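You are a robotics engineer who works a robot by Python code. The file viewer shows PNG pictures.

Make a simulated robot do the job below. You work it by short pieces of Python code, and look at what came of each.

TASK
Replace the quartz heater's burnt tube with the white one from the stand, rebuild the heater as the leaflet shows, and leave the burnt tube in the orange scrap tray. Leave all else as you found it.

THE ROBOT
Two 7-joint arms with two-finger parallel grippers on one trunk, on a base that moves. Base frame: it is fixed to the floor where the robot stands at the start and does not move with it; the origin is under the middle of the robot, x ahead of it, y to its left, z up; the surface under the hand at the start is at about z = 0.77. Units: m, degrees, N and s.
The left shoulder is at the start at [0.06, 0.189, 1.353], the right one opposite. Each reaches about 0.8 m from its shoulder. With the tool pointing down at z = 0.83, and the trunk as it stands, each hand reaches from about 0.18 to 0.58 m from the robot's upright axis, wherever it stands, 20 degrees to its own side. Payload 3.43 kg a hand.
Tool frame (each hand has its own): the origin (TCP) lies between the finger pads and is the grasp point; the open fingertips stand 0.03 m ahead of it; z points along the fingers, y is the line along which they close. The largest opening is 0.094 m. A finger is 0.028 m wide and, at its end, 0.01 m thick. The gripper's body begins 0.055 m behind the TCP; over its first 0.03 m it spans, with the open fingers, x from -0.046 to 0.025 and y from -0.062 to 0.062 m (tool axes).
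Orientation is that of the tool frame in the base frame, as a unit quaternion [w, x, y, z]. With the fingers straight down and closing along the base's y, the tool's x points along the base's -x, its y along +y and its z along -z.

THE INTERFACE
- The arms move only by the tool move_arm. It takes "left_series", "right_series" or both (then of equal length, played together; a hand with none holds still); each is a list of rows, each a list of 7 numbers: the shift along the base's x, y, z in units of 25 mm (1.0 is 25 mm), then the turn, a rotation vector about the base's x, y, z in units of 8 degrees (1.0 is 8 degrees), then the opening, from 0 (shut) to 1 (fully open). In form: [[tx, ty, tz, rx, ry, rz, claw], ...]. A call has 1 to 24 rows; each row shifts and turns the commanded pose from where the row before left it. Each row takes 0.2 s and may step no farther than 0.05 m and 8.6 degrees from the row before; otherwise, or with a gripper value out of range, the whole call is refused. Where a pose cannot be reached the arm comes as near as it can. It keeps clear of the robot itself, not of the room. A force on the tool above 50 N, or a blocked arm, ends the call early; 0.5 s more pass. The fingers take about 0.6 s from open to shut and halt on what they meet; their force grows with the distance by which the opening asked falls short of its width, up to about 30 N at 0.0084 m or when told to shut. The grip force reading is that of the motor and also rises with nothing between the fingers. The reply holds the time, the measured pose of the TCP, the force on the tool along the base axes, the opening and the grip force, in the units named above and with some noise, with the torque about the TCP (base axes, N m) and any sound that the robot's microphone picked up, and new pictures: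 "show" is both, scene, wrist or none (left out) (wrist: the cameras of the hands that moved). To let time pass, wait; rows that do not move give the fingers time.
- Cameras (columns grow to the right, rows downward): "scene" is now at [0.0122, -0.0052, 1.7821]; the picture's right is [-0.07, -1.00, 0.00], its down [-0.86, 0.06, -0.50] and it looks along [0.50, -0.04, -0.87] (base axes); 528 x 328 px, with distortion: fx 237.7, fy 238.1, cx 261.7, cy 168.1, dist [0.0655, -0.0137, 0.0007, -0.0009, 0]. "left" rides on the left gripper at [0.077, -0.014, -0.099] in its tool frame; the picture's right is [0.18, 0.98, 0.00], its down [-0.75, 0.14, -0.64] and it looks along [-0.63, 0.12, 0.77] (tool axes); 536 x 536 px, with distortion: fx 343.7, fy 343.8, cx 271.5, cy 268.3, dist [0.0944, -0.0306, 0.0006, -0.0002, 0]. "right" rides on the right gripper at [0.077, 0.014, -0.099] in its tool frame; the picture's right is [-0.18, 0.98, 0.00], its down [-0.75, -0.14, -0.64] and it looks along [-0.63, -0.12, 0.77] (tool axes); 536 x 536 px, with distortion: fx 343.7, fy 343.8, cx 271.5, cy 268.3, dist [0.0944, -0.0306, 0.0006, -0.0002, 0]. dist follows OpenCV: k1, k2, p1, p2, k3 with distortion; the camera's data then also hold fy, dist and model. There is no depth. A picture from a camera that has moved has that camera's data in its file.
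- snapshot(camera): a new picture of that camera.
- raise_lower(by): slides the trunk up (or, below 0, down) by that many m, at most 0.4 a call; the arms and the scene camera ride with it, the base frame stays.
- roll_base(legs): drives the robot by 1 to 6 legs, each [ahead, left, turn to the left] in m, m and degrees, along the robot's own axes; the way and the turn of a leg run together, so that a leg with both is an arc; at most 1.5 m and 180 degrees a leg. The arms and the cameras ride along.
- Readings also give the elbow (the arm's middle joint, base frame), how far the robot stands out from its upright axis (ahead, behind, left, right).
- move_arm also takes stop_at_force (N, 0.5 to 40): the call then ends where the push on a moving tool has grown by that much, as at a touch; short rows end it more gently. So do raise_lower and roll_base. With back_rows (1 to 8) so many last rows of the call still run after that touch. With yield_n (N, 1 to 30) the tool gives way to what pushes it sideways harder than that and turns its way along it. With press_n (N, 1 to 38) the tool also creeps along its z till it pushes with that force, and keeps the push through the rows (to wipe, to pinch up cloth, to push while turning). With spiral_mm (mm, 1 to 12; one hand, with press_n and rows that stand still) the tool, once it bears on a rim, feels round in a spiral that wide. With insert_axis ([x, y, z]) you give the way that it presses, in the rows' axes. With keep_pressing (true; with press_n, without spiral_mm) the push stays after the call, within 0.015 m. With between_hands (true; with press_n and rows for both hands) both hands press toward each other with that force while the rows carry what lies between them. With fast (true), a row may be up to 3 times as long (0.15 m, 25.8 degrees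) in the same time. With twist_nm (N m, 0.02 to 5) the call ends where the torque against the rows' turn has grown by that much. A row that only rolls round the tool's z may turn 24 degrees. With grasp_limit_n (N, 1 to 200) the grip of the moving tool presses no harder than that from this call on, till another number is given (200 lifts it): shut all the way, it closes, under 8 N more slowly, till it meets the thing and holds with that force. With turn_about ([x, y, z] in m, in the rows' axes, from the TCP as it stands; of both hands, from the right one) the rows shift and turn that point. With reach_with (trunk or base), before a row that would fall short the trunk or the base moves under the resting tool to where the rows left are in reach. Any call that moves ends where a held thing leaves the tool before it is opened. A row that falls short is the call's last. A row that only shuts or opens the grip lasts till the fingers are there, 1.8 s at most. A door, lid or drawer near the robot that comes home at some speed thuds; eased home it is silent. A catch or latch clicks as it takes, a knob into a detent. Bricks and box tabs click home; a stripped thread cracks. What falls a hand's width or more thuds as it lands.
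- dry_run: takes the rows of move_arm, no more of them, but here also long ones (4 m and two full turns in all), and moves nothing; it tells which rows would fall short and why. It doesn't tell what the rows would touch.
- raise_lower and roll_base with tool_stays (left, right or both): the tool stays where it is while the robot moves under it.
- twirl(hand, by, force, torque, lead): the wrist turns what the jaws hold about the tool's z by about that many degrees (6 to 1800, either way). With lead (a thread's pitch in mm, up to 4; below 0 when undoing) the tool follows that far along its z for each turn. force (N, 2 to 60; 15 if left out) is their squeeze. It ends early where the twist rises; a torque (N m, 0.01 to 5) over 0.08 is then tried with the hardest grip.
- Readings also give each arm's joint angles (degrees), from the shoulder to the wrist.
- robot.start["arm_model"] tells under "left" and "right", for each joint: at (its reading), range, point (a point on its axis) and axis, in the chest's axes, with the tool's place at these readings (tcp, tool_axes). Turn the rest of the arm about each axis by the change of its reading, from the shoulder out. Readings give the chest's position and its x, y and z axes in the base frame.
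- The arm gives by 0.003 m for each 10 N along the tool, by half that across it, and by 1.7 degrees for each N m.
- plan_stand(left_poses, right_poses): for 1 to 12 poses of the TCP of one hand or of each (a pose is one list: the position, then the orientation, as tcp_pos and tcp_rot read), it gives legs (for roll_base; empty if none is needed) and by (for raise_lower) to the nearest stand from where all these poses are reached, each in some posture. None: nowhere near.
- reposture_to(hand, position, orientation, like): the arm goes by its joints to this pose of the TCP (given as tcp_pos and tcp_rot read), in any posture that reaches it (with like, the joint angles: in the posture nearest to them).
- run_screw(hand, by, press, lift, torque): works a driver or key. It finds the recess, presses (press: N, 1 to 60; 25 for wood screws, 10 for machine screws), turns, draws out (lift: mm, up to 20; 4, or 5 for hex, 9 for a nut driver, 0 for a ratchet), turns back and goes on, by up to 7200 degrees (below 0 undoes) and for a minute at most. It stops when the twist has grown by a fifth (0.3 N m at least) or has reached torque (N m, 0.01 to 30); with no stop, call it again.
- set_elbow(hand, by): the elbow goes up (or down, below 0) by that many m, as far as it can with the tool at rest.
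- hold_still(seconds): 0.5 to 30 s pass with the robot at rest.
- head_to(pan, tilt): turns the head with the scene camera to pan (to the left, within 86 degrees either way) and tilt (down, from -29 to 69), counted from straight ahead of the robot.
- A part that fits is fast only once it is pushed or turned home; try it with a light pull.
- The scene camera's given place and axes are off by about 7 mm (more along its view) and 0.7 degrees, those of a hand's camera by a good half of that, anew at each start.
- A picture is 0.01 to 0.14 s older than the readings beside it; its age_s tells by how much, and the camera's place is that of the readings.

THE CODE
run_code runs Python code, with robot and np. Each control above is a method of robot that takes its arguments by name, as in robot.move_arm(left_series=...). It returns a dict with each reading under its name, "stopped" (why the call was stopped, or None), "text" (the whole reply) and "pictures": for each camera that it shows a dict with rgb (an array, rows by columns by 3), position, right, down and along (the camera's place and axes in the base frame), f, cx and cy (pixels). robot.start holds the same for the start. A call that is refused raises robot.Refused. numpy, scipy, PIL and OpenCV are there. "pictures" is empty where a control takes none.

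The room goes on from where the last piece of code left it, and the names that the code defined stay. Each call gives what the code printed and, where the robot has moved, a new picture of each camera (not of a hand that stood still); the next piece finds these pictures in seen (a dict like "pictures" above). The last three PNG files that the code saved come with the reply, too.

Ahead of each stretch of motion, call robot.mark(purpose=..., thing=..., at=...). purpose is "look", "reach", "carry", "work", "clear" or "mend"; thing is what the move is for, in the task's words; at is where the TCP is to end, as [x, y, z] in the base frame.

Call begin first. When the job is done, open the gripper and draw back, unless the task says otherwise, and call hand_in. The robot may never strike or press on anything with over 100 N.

Request:
begin()

```text
The code runs in /workdir/runs/start0.
clock: 0.0
left_tcp_pos: [0.3203, 0.1415, 1.2486]
left_tcp_rot: [0.001, 0.001, 1.0, 0.0]
left_ft_force: [-0.6, -0.5, 0.4]
left_wrist_torque: [-0.02, 0.02, -0.02]
left_gripper_width: 0.0939
left_grasp_force: 0.0
left_joint angles: [-10.2, 4.1, 9.4, 132.2, 0.0, 34.4, 10.2]
left_elbow: [0.1404, 0.1749, 1.6568]
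right_tcp_pos: [0.3238, -0.1314, 1.2292]
right_tcp_rot: [-0.001, 0.0, 1.0, 0.0]
right_ft_force: [-0.5, 0.4, 0.3]
right_wrist_torque: [0.0, 0.04, 0.0]
right_gripper_width: 0.0938
right_grasp_force: 0.0
right_joint angles: [-12.3, 4.9, 14.7, 129.1, 0.0, 31.3, 12.3]
right_elbow: [0.1575, -0.1641, 1.65]
trunk travel left (down, up): [-0.925, 0.065]
robot x, y, heading: [-0.0012, -0.0022, 0.1]
stands out: [0.373, 0.23, 0.265, 0.267]
chest position: [0.0007, 0.0, 1.3526]
chest axes: [[1.0, 0.0, -0.0008], [0.0, 1.0, 0.0], [0.0008, 0.0, 1.0]]
head pan, tilt: [-4.2, 59.9]
at 0 s; pictures: scene, right, left
```

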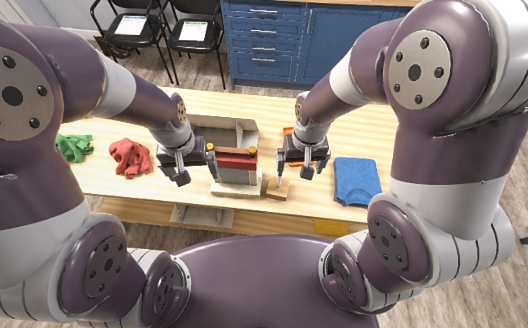

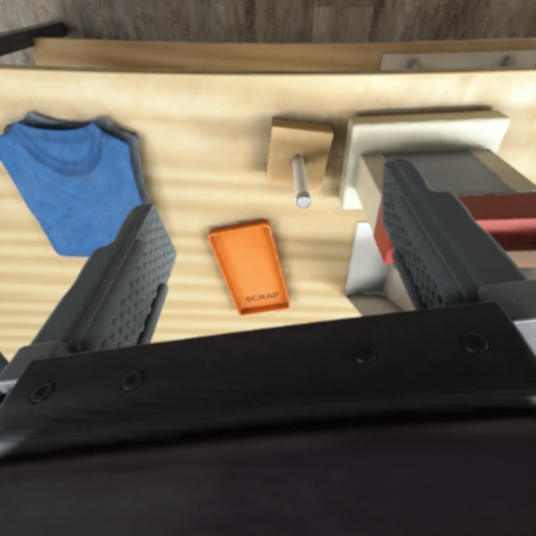

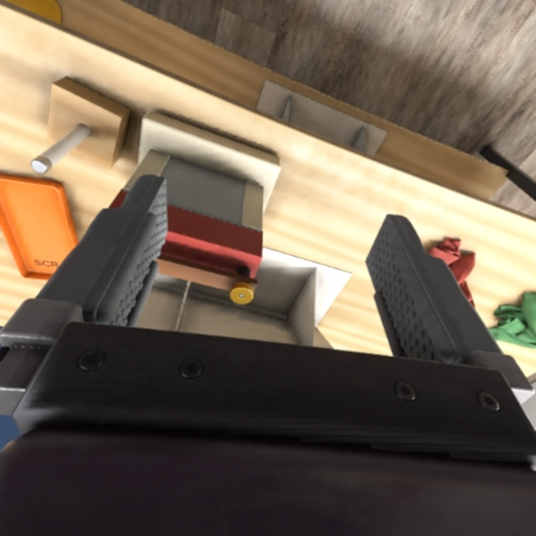

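```python
from PIL import Image
import cv2, json
print(robot.start.keys())
print(robot.start['pictures'].keys())
for k,p in robot.start['pictures'].items():
    print(k,{a:(b if a!='rgb' else b.shape) for a,b in p.items()})
def up(p,box=None,s=3,name='a.png'):
    im=Image.fromarray(p['rgb'])
    if box: im=im.crop(box)
    im=im.resize((int(im.width*s),int(im.height*s)),Image.LANCZOS); im.save(name)
up(robot.start['pictures']['scene'],(150,90,350,250),6,'a.png')
up(robot.start['pictures']['scene'],None,2.5,'b.png')
print(robot.start['arm_model'])
```

```text
dict_keys(['stopped', 'text', 'clock', 'left_tcp_pos', 'left_tcp_rot', 'left_ft_force', 'left_wrist_torque', 'left_gripper_width', 'left_grasp_force', 'left_joint angles', 'left_elbow', 'right_tcp_pos', 'right_tcp_rot', 'right_ft_force', 'right_wrist_torque', 'right_gripper_width', 'right_grasp_force', 'right_joint angles', 'right_elbow', 'trunk travel left (down, up)', 'robot x, y, heading', 'stands out', 'chest position', 'chest axes', 'head pan, tilt', 'pictures', 'arm_model'])
dict_keys(['scene', 'right', 'left'])
scene {'position': array([ 0.0122, -0.0052,  1.7821]), 'right': array([-7.350e-02, -9.973e-01,  1.000e-04]), 'down': array([-0.8628,  0.0636, -0.5015]), 'along': array([ 0.5002, -0.037 , -0.8651]), 'f': 237.7, 'cx': 261.7, 'cy': 168.1, 'fy': 238.1, 'dist': array([ 0.0655, -0.0137,  0.0007, -0.0009,  0.    ]), 'model': 'radial', 'age_s': 0.054, 'rgb': (328, 528, 3)}
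right {'position': array([ 0.2481, -0.1158,  1.3298]), 'right': array([ 0.1841,  0.9829, -0.0014]), 'down': array([ 0.754 , -0.1403,  0.6417]), 'along': array([ 0.6305, -0.1192, -0.767 ]), 'f': 343.7, 'cx': 271.5, 'cy': 268.3, 'fy': 343.8, 'dist': array([ 0.0944, -0.0306,  0.0006, -0.0002,  0.    ]), 'model': 'radial', 'age_s': 0.03, 'rgb': (536, 536, 3)}
left {'position': array([0.2417, 0.1289, 1.3483]), 'right': array([-1.841e-01,  9.829e-01,  8.000e-04]), 'down': array([0.7532, 0.1404, 0.6427]), 'along': array([ 0.6315,  0.119 , -0.7661]), 'f': 343.7, 'cx': 271.5, 'cy': 268.3, 'fy': 343.8, 'dist': array([ 0.0944, -0.0306,  0.0006, -0.0002,  0.    ]), 'model': 'radial', 'age_s': 0.04, 'rgb': (536, 536, 3)}
{'left': {'at': [-10.24, 4.11, 9.37, 132.16, 0.0, 34.36, 10.24], 'range': [[-129.0, 129.0], [-18.0, 155.0], [-26.0, 95.0], [2.0, 147.0], [-164.0, 164.0], [-115.0, 55.0], [-172.0, 172.0]], 'point': [[0.059, 0.1888, -0.0995], [0.0589, 0.1888, 0.0005], [0.0699, 0.1868, 0.1588], [0.1394, 0.1742, 0.3052], [0.2157, 0.1604, 0.2534], [0.318, 0.142, 0.1016], [0.3181, 0.142, 0.0316]], 'axis': [[-0.0008, 0.0, 1.0], [0.1778, 0.9841, 0.0002], [0.1778, 0.9841, 0.0002], [0.1778, 0.9841, 0.0002], [-0.5561, 0.1003, 0.825], [0.1778, 0.9841, 0.0002], [-0.0009, 0.0, 1.0]], 'slides': [False, False, False, False, False, False, False], 'tcp': [0.3182, 0.142, -0.1034], 'tool_axes': [[-1.0, 0.0, -0.0009], [0.0, 1.0, 0.0], [0.0009, 0.0, -1.0]]}, 'right': {'at': [-12.27, 4.92, 14.7, 129.12, 0.0, 31.26, 12.27], 'range': [[-129.0, 129.0], [-18.0, 155.0], [-26.0, 95.0], [2.0, 147.0], [-164.0, 164.0], [-115.0, 55.0], [-172.0, 172.0]], 'point': [[0.059, -0.1889, -0.0996], [0.0589, -0.1889, 0.0004], [0.072, -0.186, 0.1586], [0.156, -0.1677, 0.2966], [0.2288, -0.1519, 0.2407], [0.3222, -0.1316, 0.0835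], [0.3223, -0.1316, 0.0135]], 'axis': [[0.0008, 0.0, -1.0], [-0.2126, 0.9771, -0.0001], [-0.2126, 0.9771, -0.0001], [-0.2126, 0.9771, -0.0001], [0.5077, 0.1103, -0.8545], [-0.2126, 0.9771, -0.0002], [0.0008, 0.0, -1.0]], 'slides': [False, False, False, False, False, False, False], 'tcp': [0.3224, -0.1316, -0.1215], 'tool_axes': [[-1.0, -0.0001, -0.0008], [-0.0001, 1.0, 0.0], [0.0008, 0.0, -1.0]]}}
at 0 s; pictures: a.png, b.png
```

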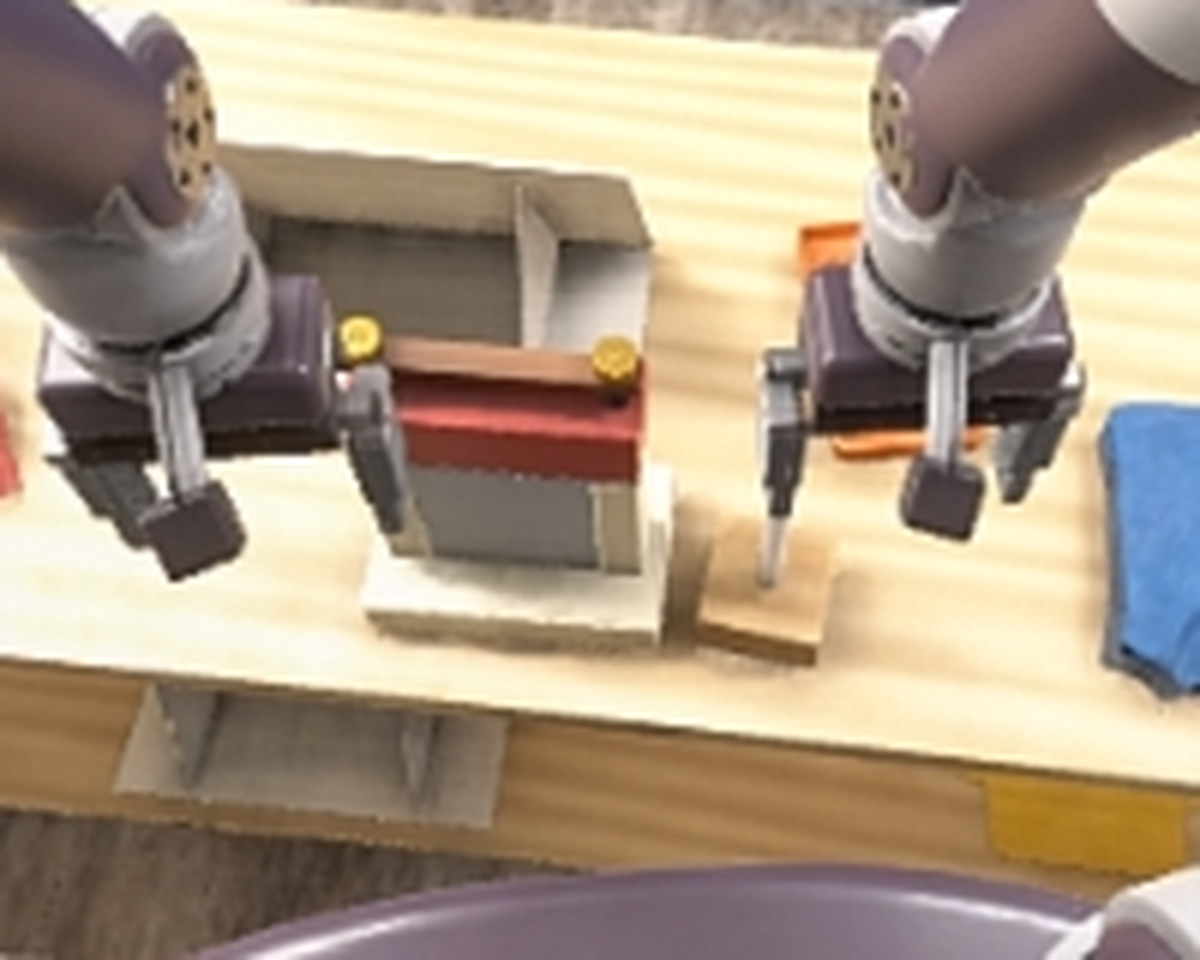

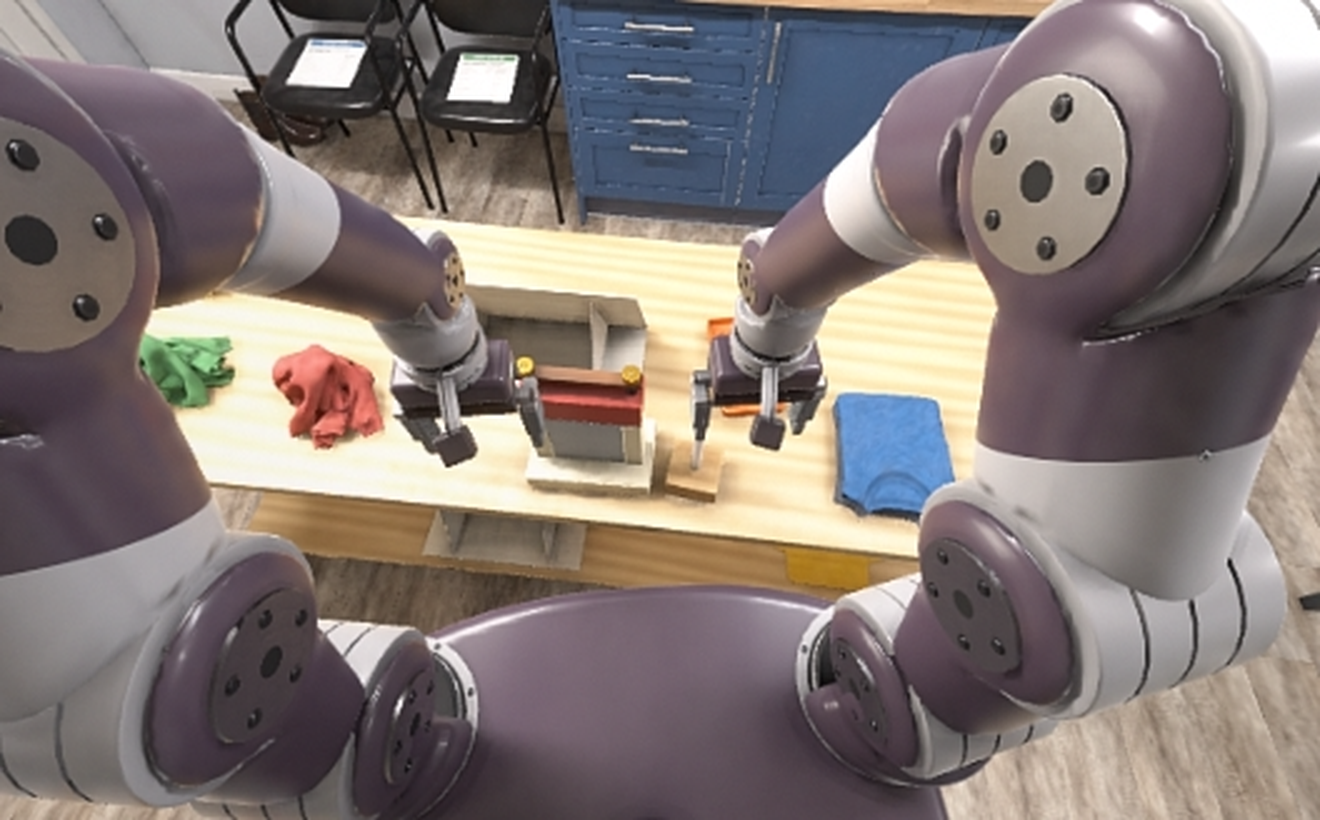

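```python
up(robot.start['pictures']['left'],(0,0,400,400),3,'a.png')
up(robot.start['pictures']['right'],(180,20,536,340),3.5,'b.png')
up(robot.start['pictures']['scene'],(80,0,240,80),8,'c.png')
```

```text
at 0 s; pictures: a.png, b.png, c.png
```

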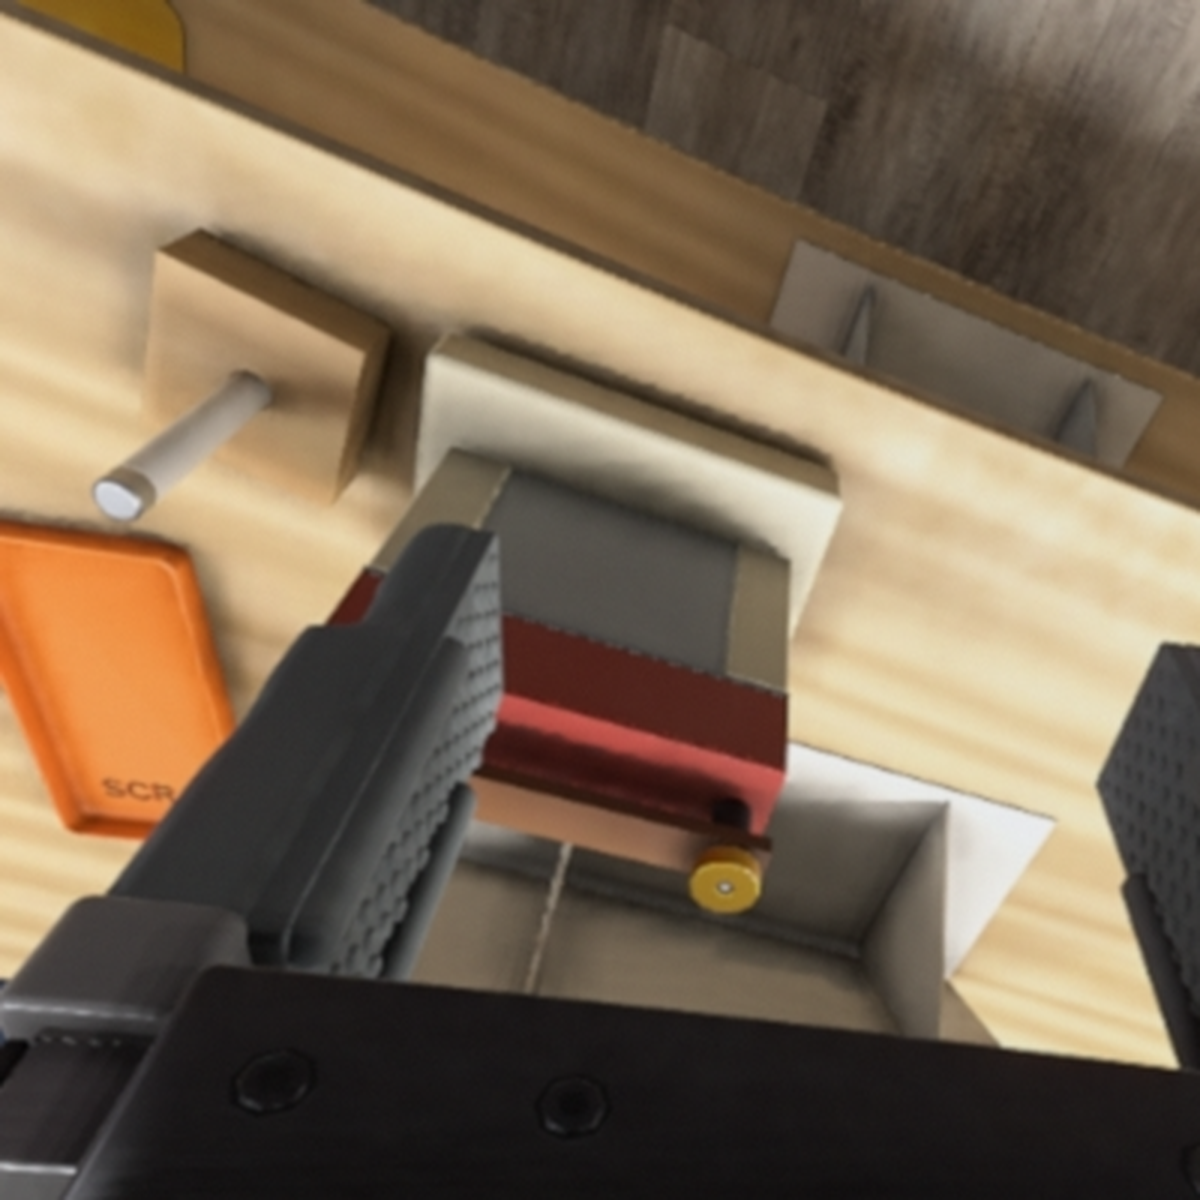

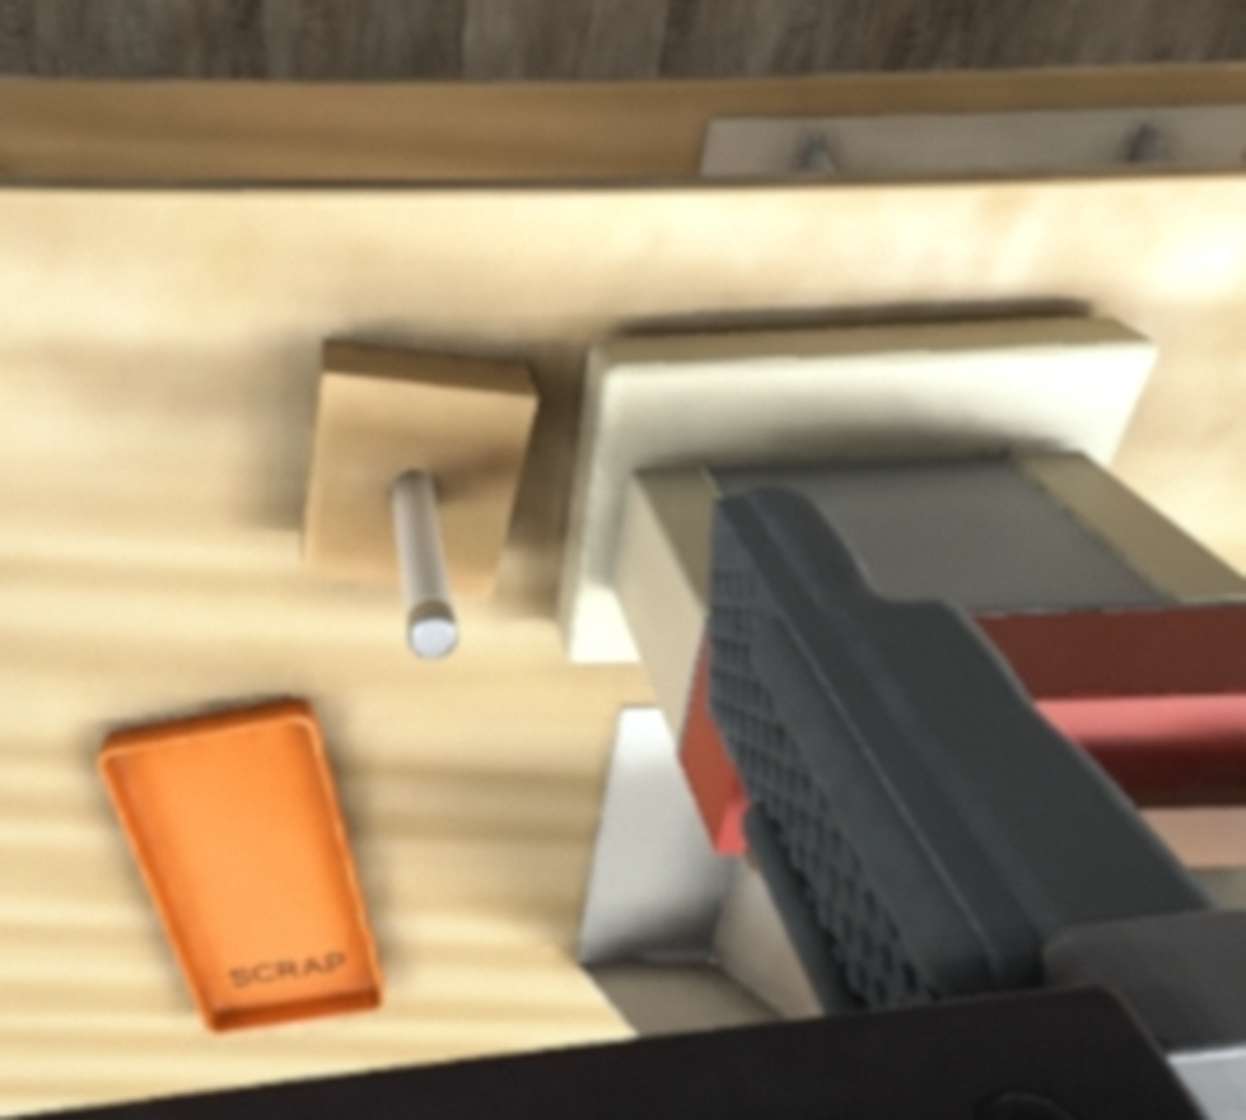

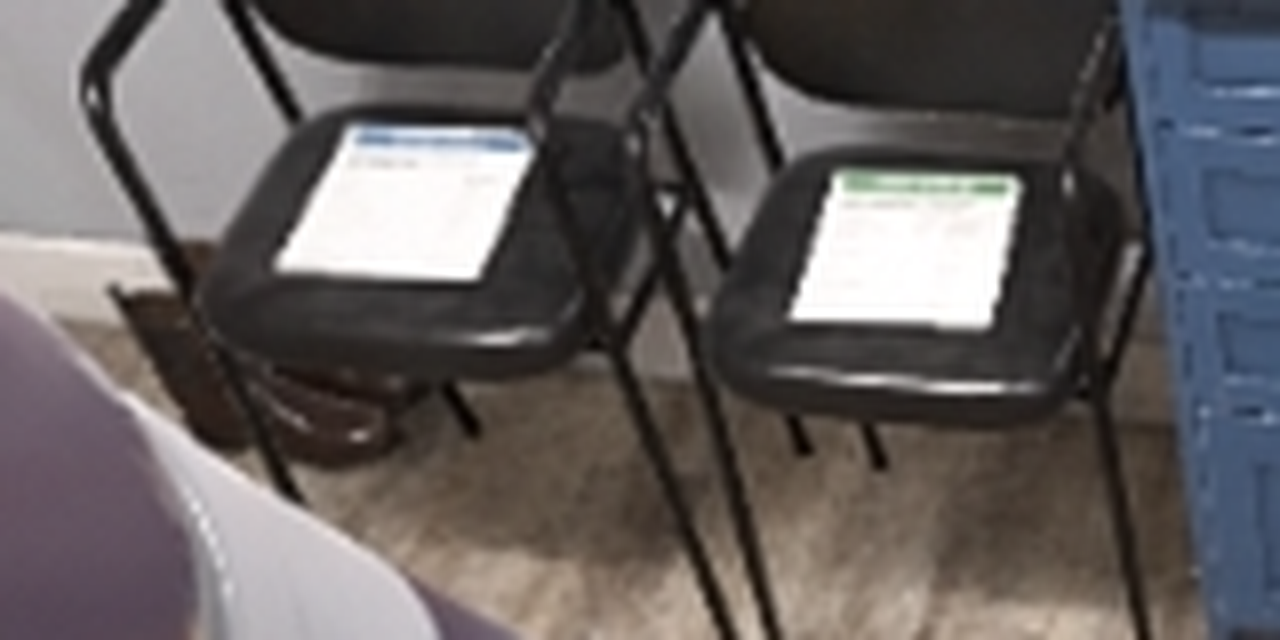

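```python
def Kof(p): return np.array([[p['f'],0,p['cx']],[0,p.get('fy',p['f']),p['cy']],[0,0,1.]])
def ray(p,u,v):
    n=cv2.undistortPoints(np.array([[[u,v]]],float),Kof(p),np.array(p['dist'],float))[0,0]
    d=n[0]*np.array(p['right'])+n[1]*np.array(p['down'])+np.array(p['along'])
    return np.array(p['position'],float),d/np.linalg.norm(d)
def onz(p,u,v,z):
    o,d=ray(p,u,v); return o+d*(z-o[2])/d[2]
def proj(p,X):
    X=np.atleast_2d(np.array(X,float))-p['position']
    C=np.stack([X@p['right'],X@p['down'],X@p['along']],1)
    return cv2.projectPoints(C,np.zeros(3),np.zeros(3),Kof(p),np.array(p['dist'],float))[0][:,0]
def tri(*obs):
    A=np.zeros((3,3));b=np.zeros(3);R=[]
    for p,u,v in obs:
        o,d=ray(p,u,v);M=np.eye(3)-np.outer(d,d);A+=M;b+=M@o;R.append((o,M))
    X=np.linalg.solve(A,b)
    return X.round(4),[round(float(np.linalg.norm(M@(X-o))),4) for o,M in R]
np.set_printoptions(precision=4,suppress=True)
S0,L0,R0=[robot.start['pictures'][k] for k in('scene','left','right')]
s=lambda x,y:(150+x/6-.42,90+y/6-.42)
l=lambda x,y:(x/3-.33,y/3-.33)
r=lambda x,y:(180+x/3.5-.36,20+y/3.5-.36)
print('tube top',tri((L0,*l(118,497)),(R0,*r(432,637))))
print('tube base',tri((L0,*l(250,388)),(R0,*r(414,484)),(S0,*s(767,580))))
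print('left nut',tri((L0,*l(725,887)),(S0,*s(360,335))))
print('base corner NR top',tri((L0,*l(428,353)),(R0,*r(605,372)),(S0,*s(660,622))))
print('base corner NL top',tri((L0,*l(840,497)),(R0,*r(1155,345)),(S0,*s(362,600))))
print('stand plate',tri((R0,*r(583,965)),(S0,*s(650,243))))
for nm,uv in dict(tray1=r(103,755),tray2=r(312,712),tray3=r(383,992),tray4=r(213,1025)).items(): print(nm,onz(R0,*uv,0.785))
for nm,uv in dict(e1=(84,195),e2=(365,222),f1=(160,87),f2=(395,108),c1=(190,44),c2=(250,38)).items(): print(nm,onz(S0,*uv,0.77),onz(S0,*uv,0.45))
print(onz(S0,233,89,0),onz(S0,176,85,0))
```

```text
tube top (array([ 0.4745, -0.1168,  0.9306]), [0.0014, 0.0014])
tube base (array([ 0.471 , -0.1132,  0.8079]), [0.0009, 0.0056, 0.0048])
left nut (array([0.5573, 0.1515, 1.0326]), [0.0041, 0.0041])
base corner NR top (array([ 0.4404, -0.0291,  0.8051]), [0.0023, 0.0054, 0.0073])
base corner NL top (array([0.4762, 0.1891, 0.8009]), [0.0044, 0.0049, 0.0092])
stand plate (array([ 0.8848, -0.046 ,  0.7066]), [0.0029, 0.0029])
tray1 [ 0.5937 -0.3024  0.785 ]
tray2 [ 0.5873 -0.1853  0.785 ]
tray3 [ 0.8036 -0.1803  0.785 ]
tray4 [ 0.8136 -0.2954  0.785 ]
e1 [0.5175 0.7556 0.77  ] [0.6773 0.9962 0.45  ]
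e2 [ 0.2984 -0.4718  0.77  ] [ 0.3888 -0.6194  0.45  ]
f1 [1.2024 0.5182 0.77  ] [1.5786 0.6837 0.45  ]
f2 [ 0.9321 -0.8262  0.77  ] [ 1.2229 -1.0858  0.45  ]
c1 [1.6119 0.3685 0.77  ] [2.1177 0.4867 0.45  ]
c2 [ 1.656  -0.0446  0.77  ] [ 2.1757 -0.057   0.45  ]
[2.0332 0.1512 0.    ] [2.1297 0.7539 0.    ]
at 0 s; pictures: none, as the robot has not moved
```

```python
robot.mark(purpose='look',thing='leaflet and room',at=[0.32,0.14,1.25])
r1=robot.head_to(pan=0,tilt=25)
up(r1['pictures']['scene'],None,2.5,'a.png')
H1=r1['pictures']['scene']
print(r1['text'])
```

```text
clock: 1.4
left_tcp_pos: [0.3203, 0.1416, 1.2489]
left_tcp_rot: [0.0, 0.001, 1.0, 0.0]
left_ft_force: [0.1, 0.5, 0.3]
left_wrist_torque: [0.02, 0.04, 0.01]
left_gripper_width: 0.0939
left_grasp_force: 0.1
left_joint angles: [-10.2, 4.1, 9.3, 132.1, 0.0, 34.5, 10.2]
left_elbow: [0.1404, 0.1749, 1.6568]
right_tcp_pos: [0.3239, -0.1313, 1.2295]
right_tcp_rot: [-0.001, 0.0, 1.0, 0.0]
right_ft_force: [-0.3, -0.1, -0.4]
right_wrist_torque: [0.01, 0.07, 0.0]
right_gripper_width: 0.0938
right_grasp_force: 0.0
right_joint angles: [-12.3, 4.9, 14.7, 129.1, 0.0, 31.4, 12.3]
right_elbow: [0.1575, -0.1641, 1.65]
trunk travel left (down, up): [-0.925, 0.065]
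robot x, y, heading: [-0.0012, -0.0022, 0.1]
stands out: [0.374, 0.23, 0.265, 0.267]
chest position: [0.0007, 0.0, 1.3526]
chest axes: [[1.0, 0.0, -0.0008], [0.0, 1.0, 0.0], [0.0008, 0.0, 1.0]]
head pan, tilt: [0.1, 25.1]
at 1 s; pictures: scene, a.png
```

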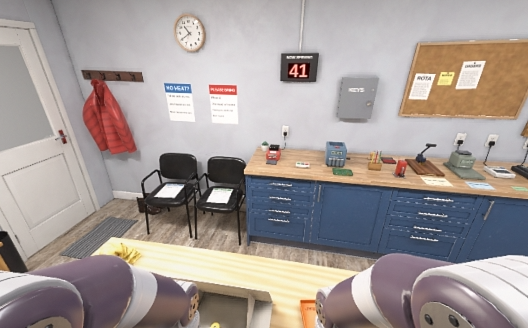

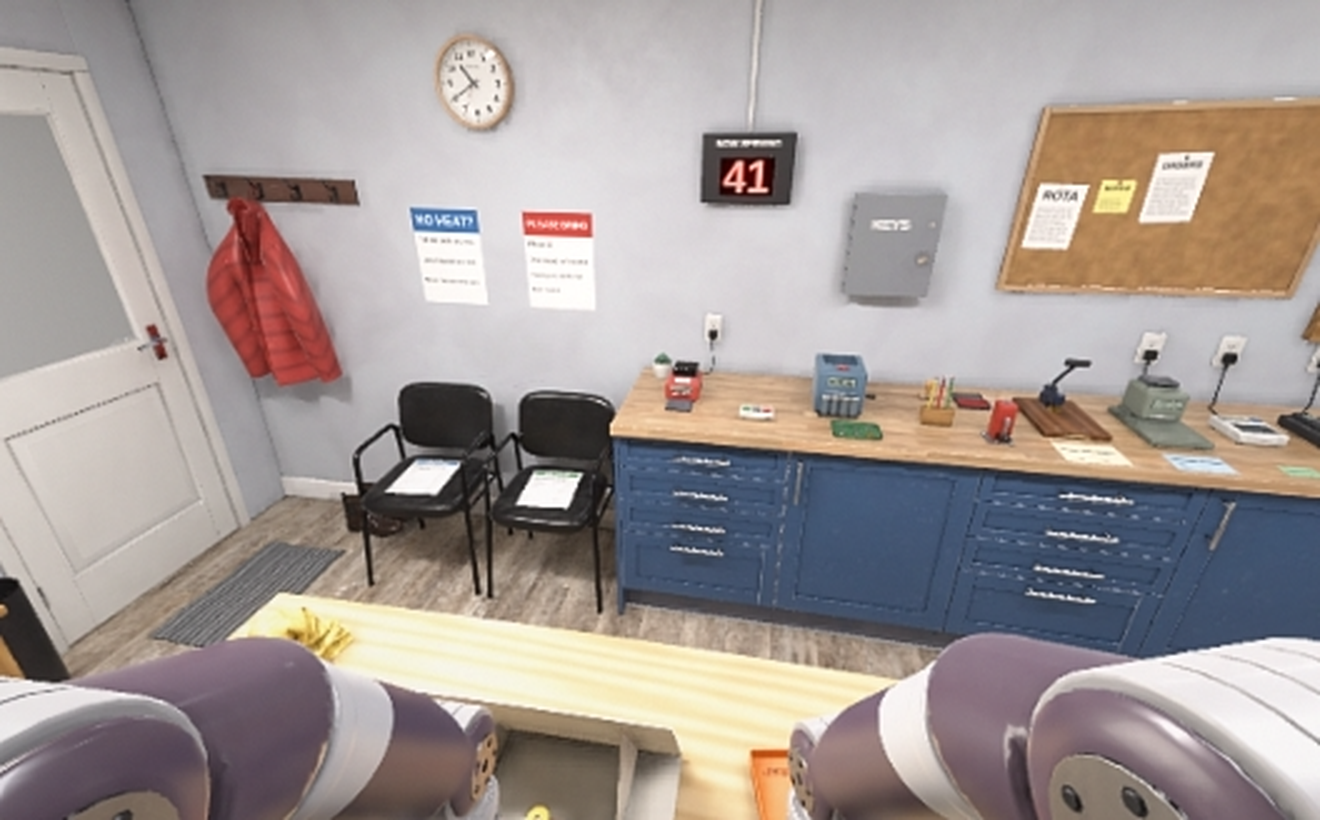

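```python
r1=robot.head_to(pan=65,tilt=35);H2=r1['pictures']['scene'];up(H2,None,2.5,'a.png')
r1=robot.head_to(pan=-65,tilt=35);H3=r1['pictures']['scene'];up(H3,None,2.5,'b.png')
print(onz(H1,112,237.6,.77))
```

```text
[1.2664 0.9588 0.77  ]
at 6 s; pictures: scene, a.png, b.png
```

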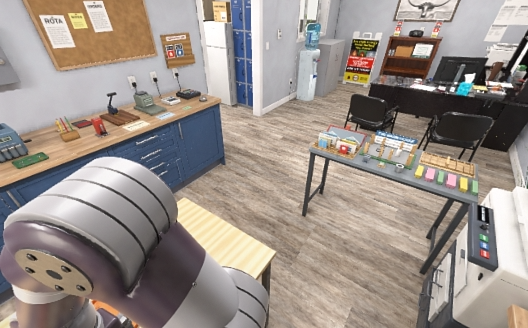

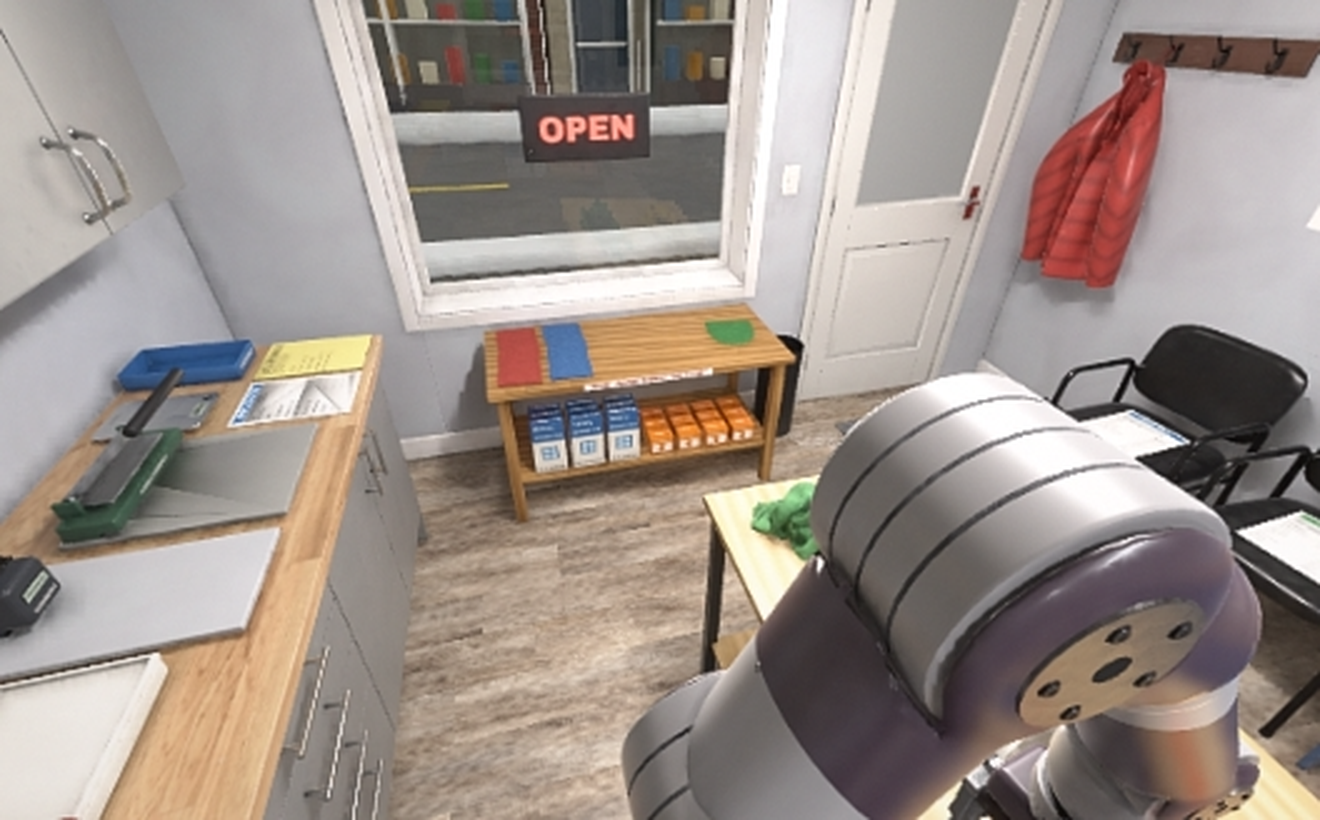

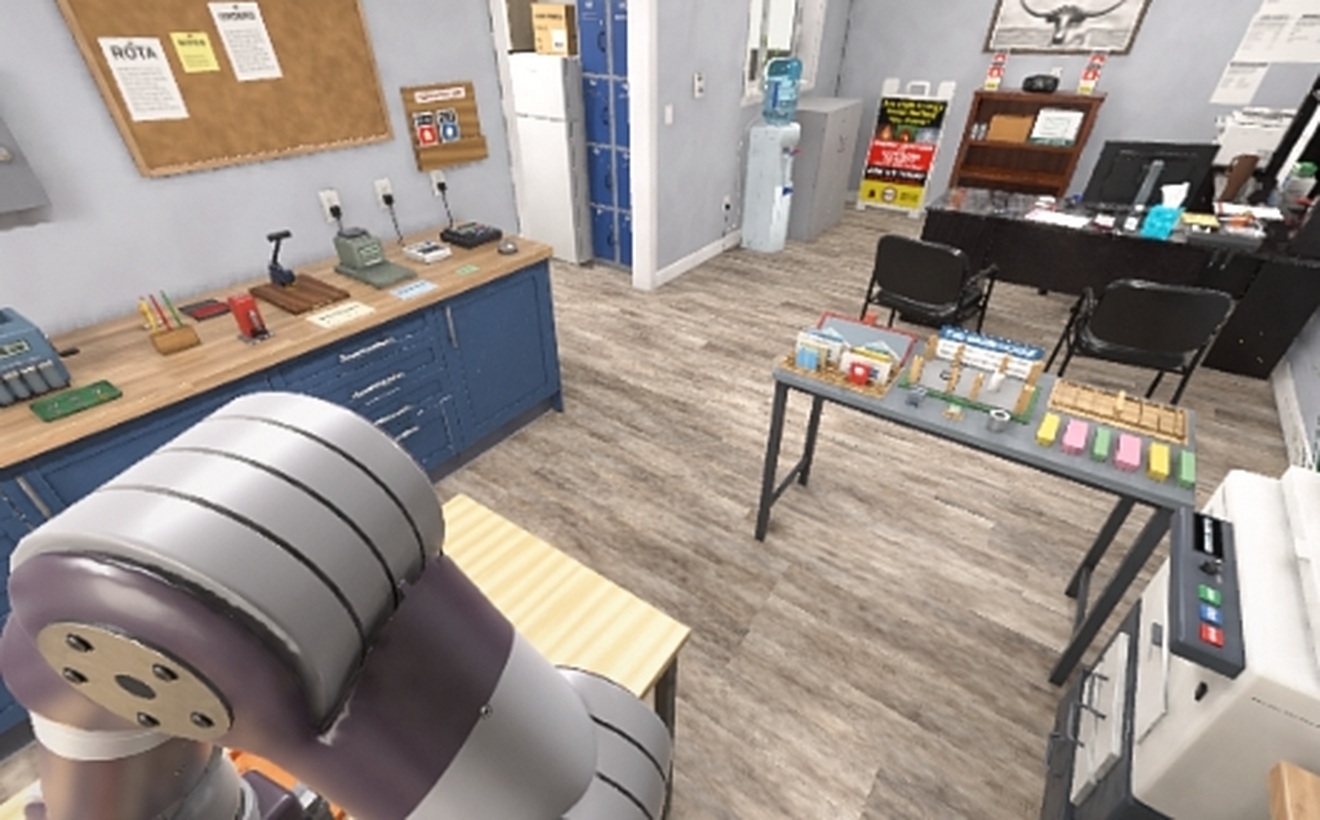

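```python
q=lambda x,y:(x/2.5-.3,y/2.5-.3)
def P(n,p,xy,z): print(n,onz(p,*q(*xy),z)[:2])
P('bench near right',H3,(690,632),.77);P('bench far right',H3,(461,494),.77);P('bench near left',H2,(704,496),.77);P('bench far left',H1,(280,594),.77)
P('side table leg1',H3,(760,540),0);P('side table leg2',H3,(1055,684),0);P('side table c1',H3,(774,373),.75);P('side c2',H3,(1190,508),.75);P('side leg3',H3,(803,484),0)
P('cab end',H3,(562,411),0);P('cab',H3,(440,478),0);P('cab L',H1,(620,612),0);P('cab m',H1,(950,645),0);P('cab top R',H3,(552,250),.9);P('cab top L',H1,(611,430),.9);P('cab top m',H1,(1300,492),.9)
P('chair legs',H1,(600,612),0);P('chair legs',H1,(490,596),0);P('chair legs',H1,(371,586),0)
P('copier',H3,(1045,800),0);P('copier',H3,(1075,690),0);P('copier panel',H3,(1175,655),.95);P('copier panel',H3,(1175,510),.95)
P('back counter',H2,(382,336),.9);P('back counter',H2,(270,800),.9);P('back counter fl',H2,(425,540),0);P('back counter fl',H2,(385,810),0)
P('left table',H2,(520,520),0);P('left table',H2,(765,480),0)
```

```text
bench near right [ 0.2331 -0.7983]
bench far right [ 0.9298 -0.9325]
bench near left [0.5849 1.0821]
bench far left [1.2692 0.9623]
side table leg1 [ 0.3199 -1.849 ]
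side table leg2 [-0.7072 -1.6544]
side table c1 [ 0.3671 -1.9164]
side c2 [-0.7555 -1.6952]
side leg3 [ 0.2417 -2.2721]
cab end [ 1.5749 -2.3143]
cab [ 1.7872 -1.6016]
cab L [2.0223 0.1537]
cab m [ 1.8566 -1.1737]
cab top R [ 1.522  -2.2995]
cab top L [1.958  0.1612]
cab top m [ 1.5666 -1.8292]
chair legs [2.0226 0.2396]
chair legs [2.1254 0.7359]
chair legs [2.1998 1.2858]
copier [-0.6538 -1.2577]
copier [-0.7611 -1.6591]
copier panel [-0.5182 -0.9748]
copier panel [-0.59   -1.3742]
back counter [-0.0806  2.1067]
back counter [-0.331   0.6751]
back counter fl [-0.1398  2.0694]
back counter fl [-0.3607  1.0871]
left table [0.239 2.016]
left table [1.3389 1.7906]
at 6 s; pictures: none, as the robot has not moved
```

```python
TH=np.radians(-10.1); Nn=np.array([np.cos(TH),np.sin(TH)]); Tt=np.array([-np.sin(TH),np.cos(TH)])
def nt(X): return np.array([np.dot(X[:2],Nn),np.dot(X[:2],Tt)])
def xy(n,t): return n*Nn+t*Tt
robot.mark(purpose='look',thing='leaflet',at=[*xy(1.15,0.3),1.25])
r1=robot.roll_base(legs=[[0,-0.2,-10.2],[0,-1.05,0]])
print(r1['text']); print(nt(r1['robot x, y, heading']))
```

```text
clock: 12.7
left_tcp_pos: [0.1356, -1.1647, 1.2476]
left_tcp_rot: [-0.001, 0.087, 0.996, 0.0]
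left_ft_force: [-0.6, 0.1, -0.4]
left_wrist_torque: [-0.02, 0.0, -0.02]
left_gripper_width: 0.0939
left_grasp_force: 0.0
left_joint angles: [-10.2, 4.1, 9.4, 132.1, 0.0, 34.4, 10.2]
left_elbow: [-0.036, -1.1058, 1.6584]
right_tcp_pos: [0.0938, -1.4351, 1.2303]
right_tcp_rot: [0.0, 0.087, 0.996, -0.001]
right_ft_force: [-0.1, 0.8, 0.5]
right_wrist_torque: [0.0, 0.01, 0.01]
right_gripper_width: 0.0938
right_grasp_force: 0.0
right_joint angles: [-12.3, 4.9, 14.7, 129.1, 0.0, 31.4, 12.3]
right_elbow: [-0.0766, -1.4409, 1.6508]
trunk travel left (down, up): [-0.925, 0.065]
robot x, y, heading: [-0.2039, -1.2497, -10.1]
stands out: [0.374, 0.244, 0.266, 0.266]
chest position: [-0.2034, -1.2497, 1.3521]
chest axes: [[0.9848, -0.1738, -0.0009], [0.1738, 0.9848, -0.0008], [0.0011, 0.0007, 1.0]]
head pan, tilt: [-65.1, 35.0]
[ 0.0184 -1.2661]
at 13 s; pictures: scene, right, left
```

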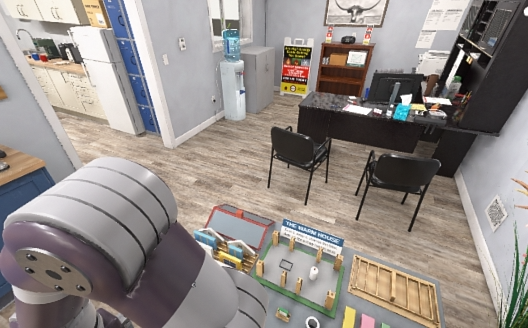

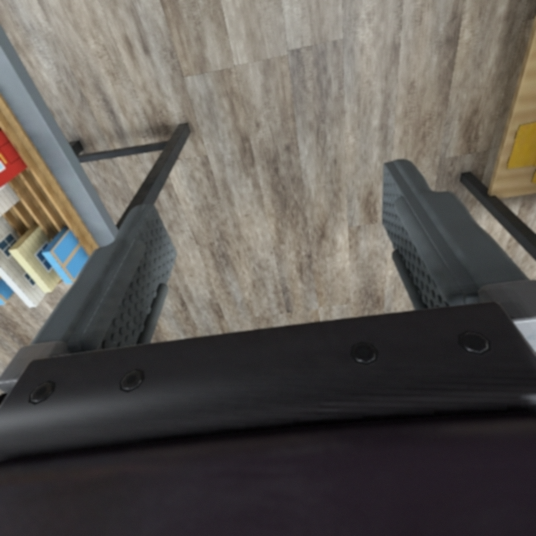

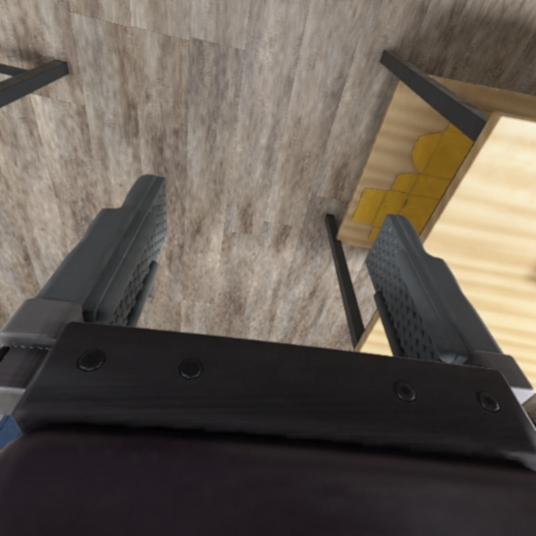

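```python
p=seen['left']
print(nt(onz(p,497,113,.77)),nt(onz(p,358,349,.77)),nt(onz(p,385,54,0)),nt(onz(p,330,217,0)),nt(onz(p,64,68,0)))
robot.mark(purpose='look',thing='leaflet',at=[*xy(1.15,0.3),1.25])
r1=robot.head_to(pan=25,tilt=40)
r1=robot.roll_base(legs=[[0.98,0,0],[0.77,0,90]])
print(r1['text']); print(nt(r1['robot x, y, heading']))
H4=r1['pictures']['scene'];up(H4,None,2.5,'a.png')
```

```text
[ 0.3644 -0.7658] [ 0.9685 -0.7685] [ 0.3981 -0.7351] [ 1.0206 -0.7272] [ 0.6417 -1.7711]
clock: 24.2
left_tcp_pos: [1.2587, -0.6997, 1.2488]
left_tcp_rot: [0.0, -0.63, 0.777, 0.0]
left_ft_force: [0.0, 0.1, 0.5]
left_wrist_torque: [-0.04, 0.0, 0.01]
left_gripper_width: 0.0939
left_grasp_force: 0.1
left_joint angles: [-10.3, 4.1, 9.4, 132.1, 0.0, 34.4, 10.2]
left_elbow: [1.1868, -0.8676, 1.6573]
right_tcp_pos: [1.5265, -0.7533, 1.2305]
right_tcp_rot: [-0.001, -0.63, 0.777, -0.002]
right_ft_force: [0.3, 0.7, 0.3]
right_wrist_torque: [-0.01, -0.01, -0.01]
right_gripper_width: 0.0938
right_grasp_force: 0.0
right_joint angles: [-12.3, 4.9, 14.7, 129.1, 0.0, 31.4, 12.3]
right_elbow: [1.5266, -0.9228, 1.6485]
trunk travel left (down, up): [-0.925, 0.065]
robot x, y, heading: [1.3288, -1.0438, 78.0]
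stands out: [0.372, 0.265, 0.265, 0.267]
chest position: [1.3319, -1.0413, 1.3515]
chest axes: [[0.2071, 0.9783, 0.0001], [-0.9783, 0.2071, 0.0001], [0.0001, -0.0002, 1.0]]
head pan, tilt: [25.0, 40.1]
cut short: leg 2
[ 1.4913 -0.7946]
at 24 s; pictures: scene, right, left, a.png
```

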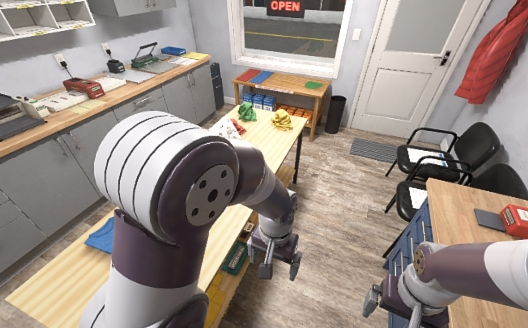

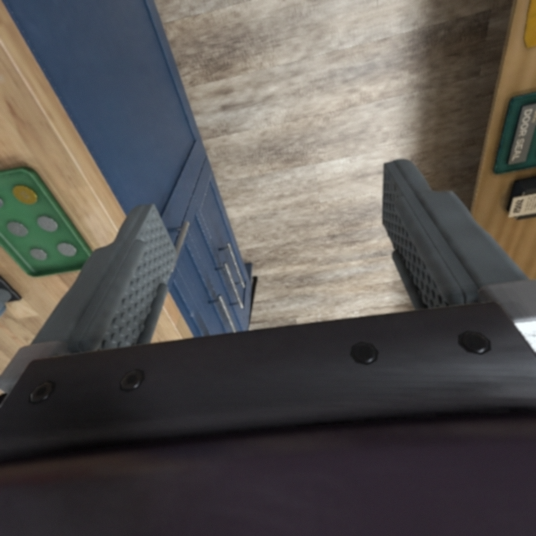

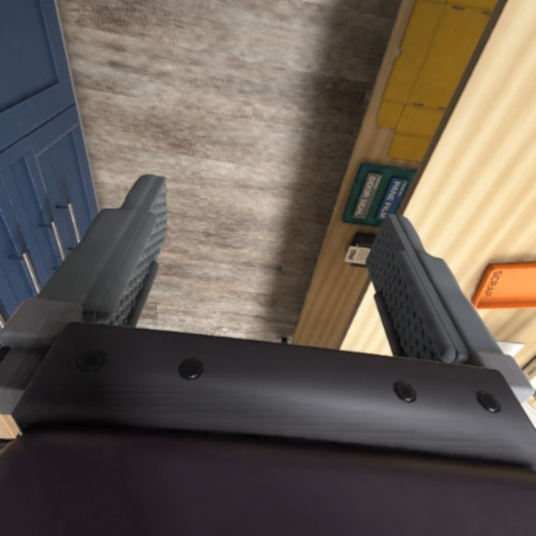

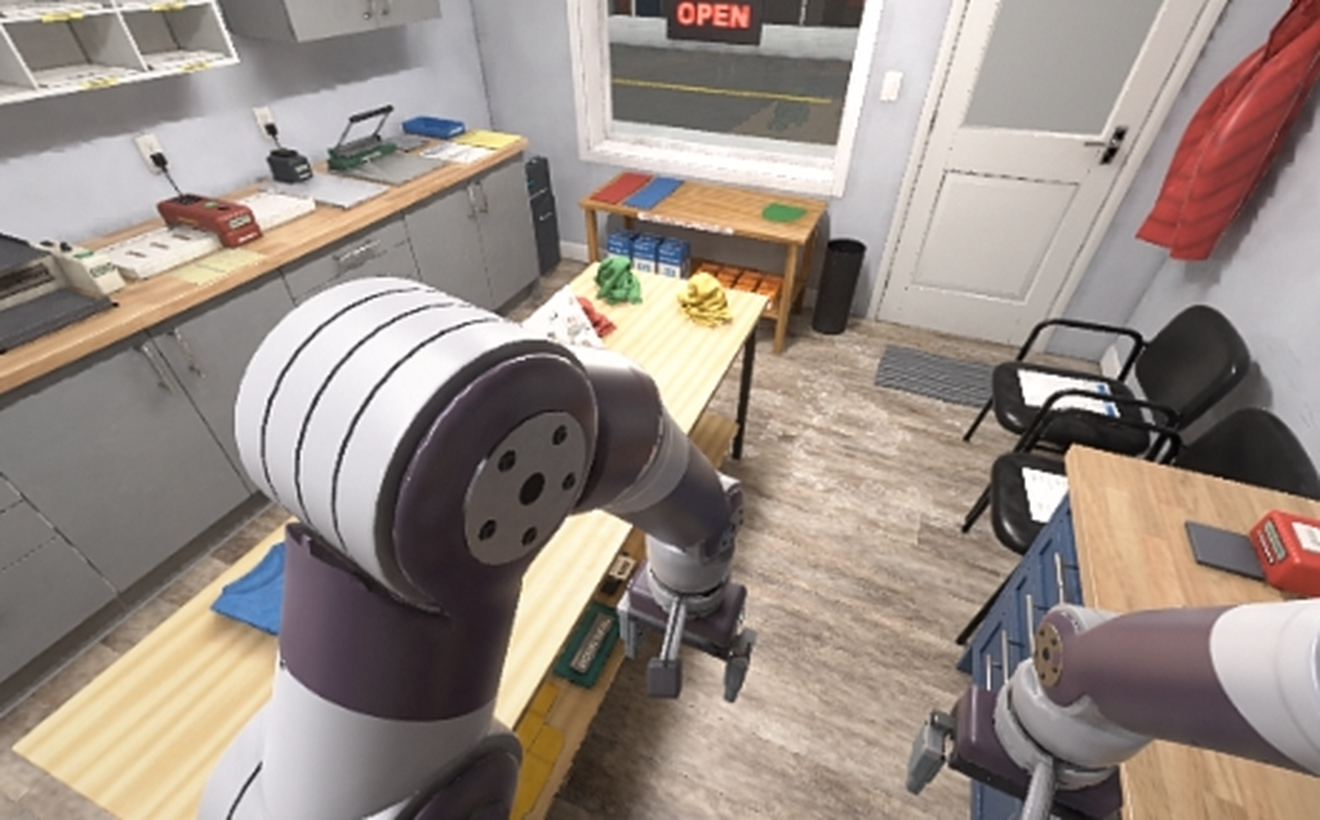

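```python
print(r1['stopped'], [k for k in r1.keys()])
p=H4
for n_,xy_,z in [('bench far left',(768,298),.77),('bench far edge',(500,722),.77),('bench near right',(14,748),.77),('cab top',(1070,447),.9),('cab top',(1120,800),.9),('cab foot',(960,670),0),('chair',(963,642),0),('chair',(966,440),0),('bench leg',(736,458),0)]:
    print(n_,nt(onz(p,*q(*xy_),z)))
p=seen['left']
print([nt(onz(p,*uv,.77)) for uv in [(504,0),(420,170),(340,348)]],[nt(onz(p,*uv,.2)) for uv in [(401,0),(295,338)]])
p=seen['right']
print([nt(onz(p,*uv,.9)) for uv in [(0,20),(120,225),(190,335)]],[nt(onz(p,*uv,.1)) for uv in [(155,5),(240,260)]])
```

```text
None ['stopped', 'text', 'clock', 'left_tcp_pos', 'left_tcp_rot', 'left_ft_force', 'left_wrist_torque', 'left_gripper_width', 'left_grasp_force', 'left_joint angles', 'left_elbow', 'right_tcp_pos', 'right_tcp_rot', 'right_ft_force', 'right_wrist_torque', 'right_gripper_width', 'right_grasp_force', 'right_joint angles', 'right_elbow', 'trunk travel left (down, up)', 'robot x, y, heading', 'stands out', 'chest position', 'chest axes', 'head pan, tilt', 'cut short', 'pictures']
bench far left [1.0737 1.1577]
bench far edge [ 1.0385 -0.4526]
bench near right [ 0.3519 -0.7671]
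cab top [1.9083 0.5062]
cab top [ 1.8993 -0.2437]
cab foot [1.9546 0.4804]
chair [1.9613 0.5845]
chair [1.9474 1.6394]
bench leg [1.0372 1.1191]
[array([ 1.0735, -0.5561]), array([ 1.0781, -0.3281]), array([1.0746, 0.1796])] [array([ 1.0353, -0.5321]), array([1.0332, 0.8525])]
[array([ 1.8881, -0.5649]), array([ 1.8945, -0.3258]), array([ 1.887 , -0.0684])] [array([ 1.9517, -0.5409]), array([1.9725, 0.3762])]
at 24 s; pictures: none, as the robot has not moved
```

```python
def leg(a,b):
    # a,b: (x,y,heading) in base frame -> constant-twist leg
    th=np.radians(b[2]-a[2]); d=np.array(b[:2])-np.array(a[:2])
    m=np.radians(a[2])+th/2; c,s_=np.cos(m),np.sin(m)
    v=np.array([c*d[0]+s_*d[1],-s_*d[0]+c*d[1]])/np.sinc(th/2/np.pi)
    return [round(float(v[0]),4),round(float(v[1]),4),round(float(b[2]-a[2]),2)]
def legs(cur,*pts):
    out=[];a=list(cur)
    for n_,t_,h in pts:
        b=[*xy(n_,t_),h-10.1]; out.append(leg(a,b)); a=b
    return out
lg=legs(r1['robot x, y, heading'],(1.48,0.12,90),(1.47,0.30,165)); print(lg)
r1=robot.roll_base(legs=lg)
print(r1['text']); print(nt(r1['robot x, y, heading']))
H5=r1['pictures']['scene'];up(H5,None,2.5,'a.png')
```

```text
[[0.9143, 0.0264, 1.9], [0.1601, -0.1093, 75.0]]
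clock: 32.5
left_tcp_pos: [1.1494, 0.0292, 1.2476]
left_tcp_rot: [0.0, 0.976, -0.219, 0.001]
left_ft_force: [-0.4, -0.4, -0.2]
left_wrist_torque: [-0.03, 0.0, -0.03]
left_gripper_width: 0.0939
left_grasp_force: 0.1
left_joint angles: [-10.3, 4.1, 9.4, 132.1, 0.0, 34.4, 10.2]
left_elbow: [1.2977, -0.0763, 1.6609]
right_tcp_pos: [1.2626, 0.2773, 1.2307]
right_tcp_rot: [0.0, 0.976, -0.219, 0.001]
right_ft_force: [0.3, 0.3, -0.5]
right_wrist_torque: [-0.04, 0.0, -0.03]
right_gripper_width: 0.0938
right_grasp_force: 0.0
right_joint angles: [-12.3, 4.9, 14.7, 129.1, 0.0, 31.4, 12.3]
right_elbow: [1.4276, 0.2401, 1.6484]
trunk travel left (down, up): [-0.925, 0.065]
robot x, y, heading: [1.4998, 0.018, 154.7]
stands out: [0.373, 0.263, 0.265, 0.267]
chest position: [1.4991, 0.02, 1.3525]
chest axes: [[-0.9039, 0.4276, -0.0004], [-0.4276, -0.9039, 0.0], [-0.0003, 0.0001, 1.0]]
head pan, tilt: [25.0, 40.1]
[1.4734 0.2807]
at 32 s; pictures: scene, right, left, a.png
```

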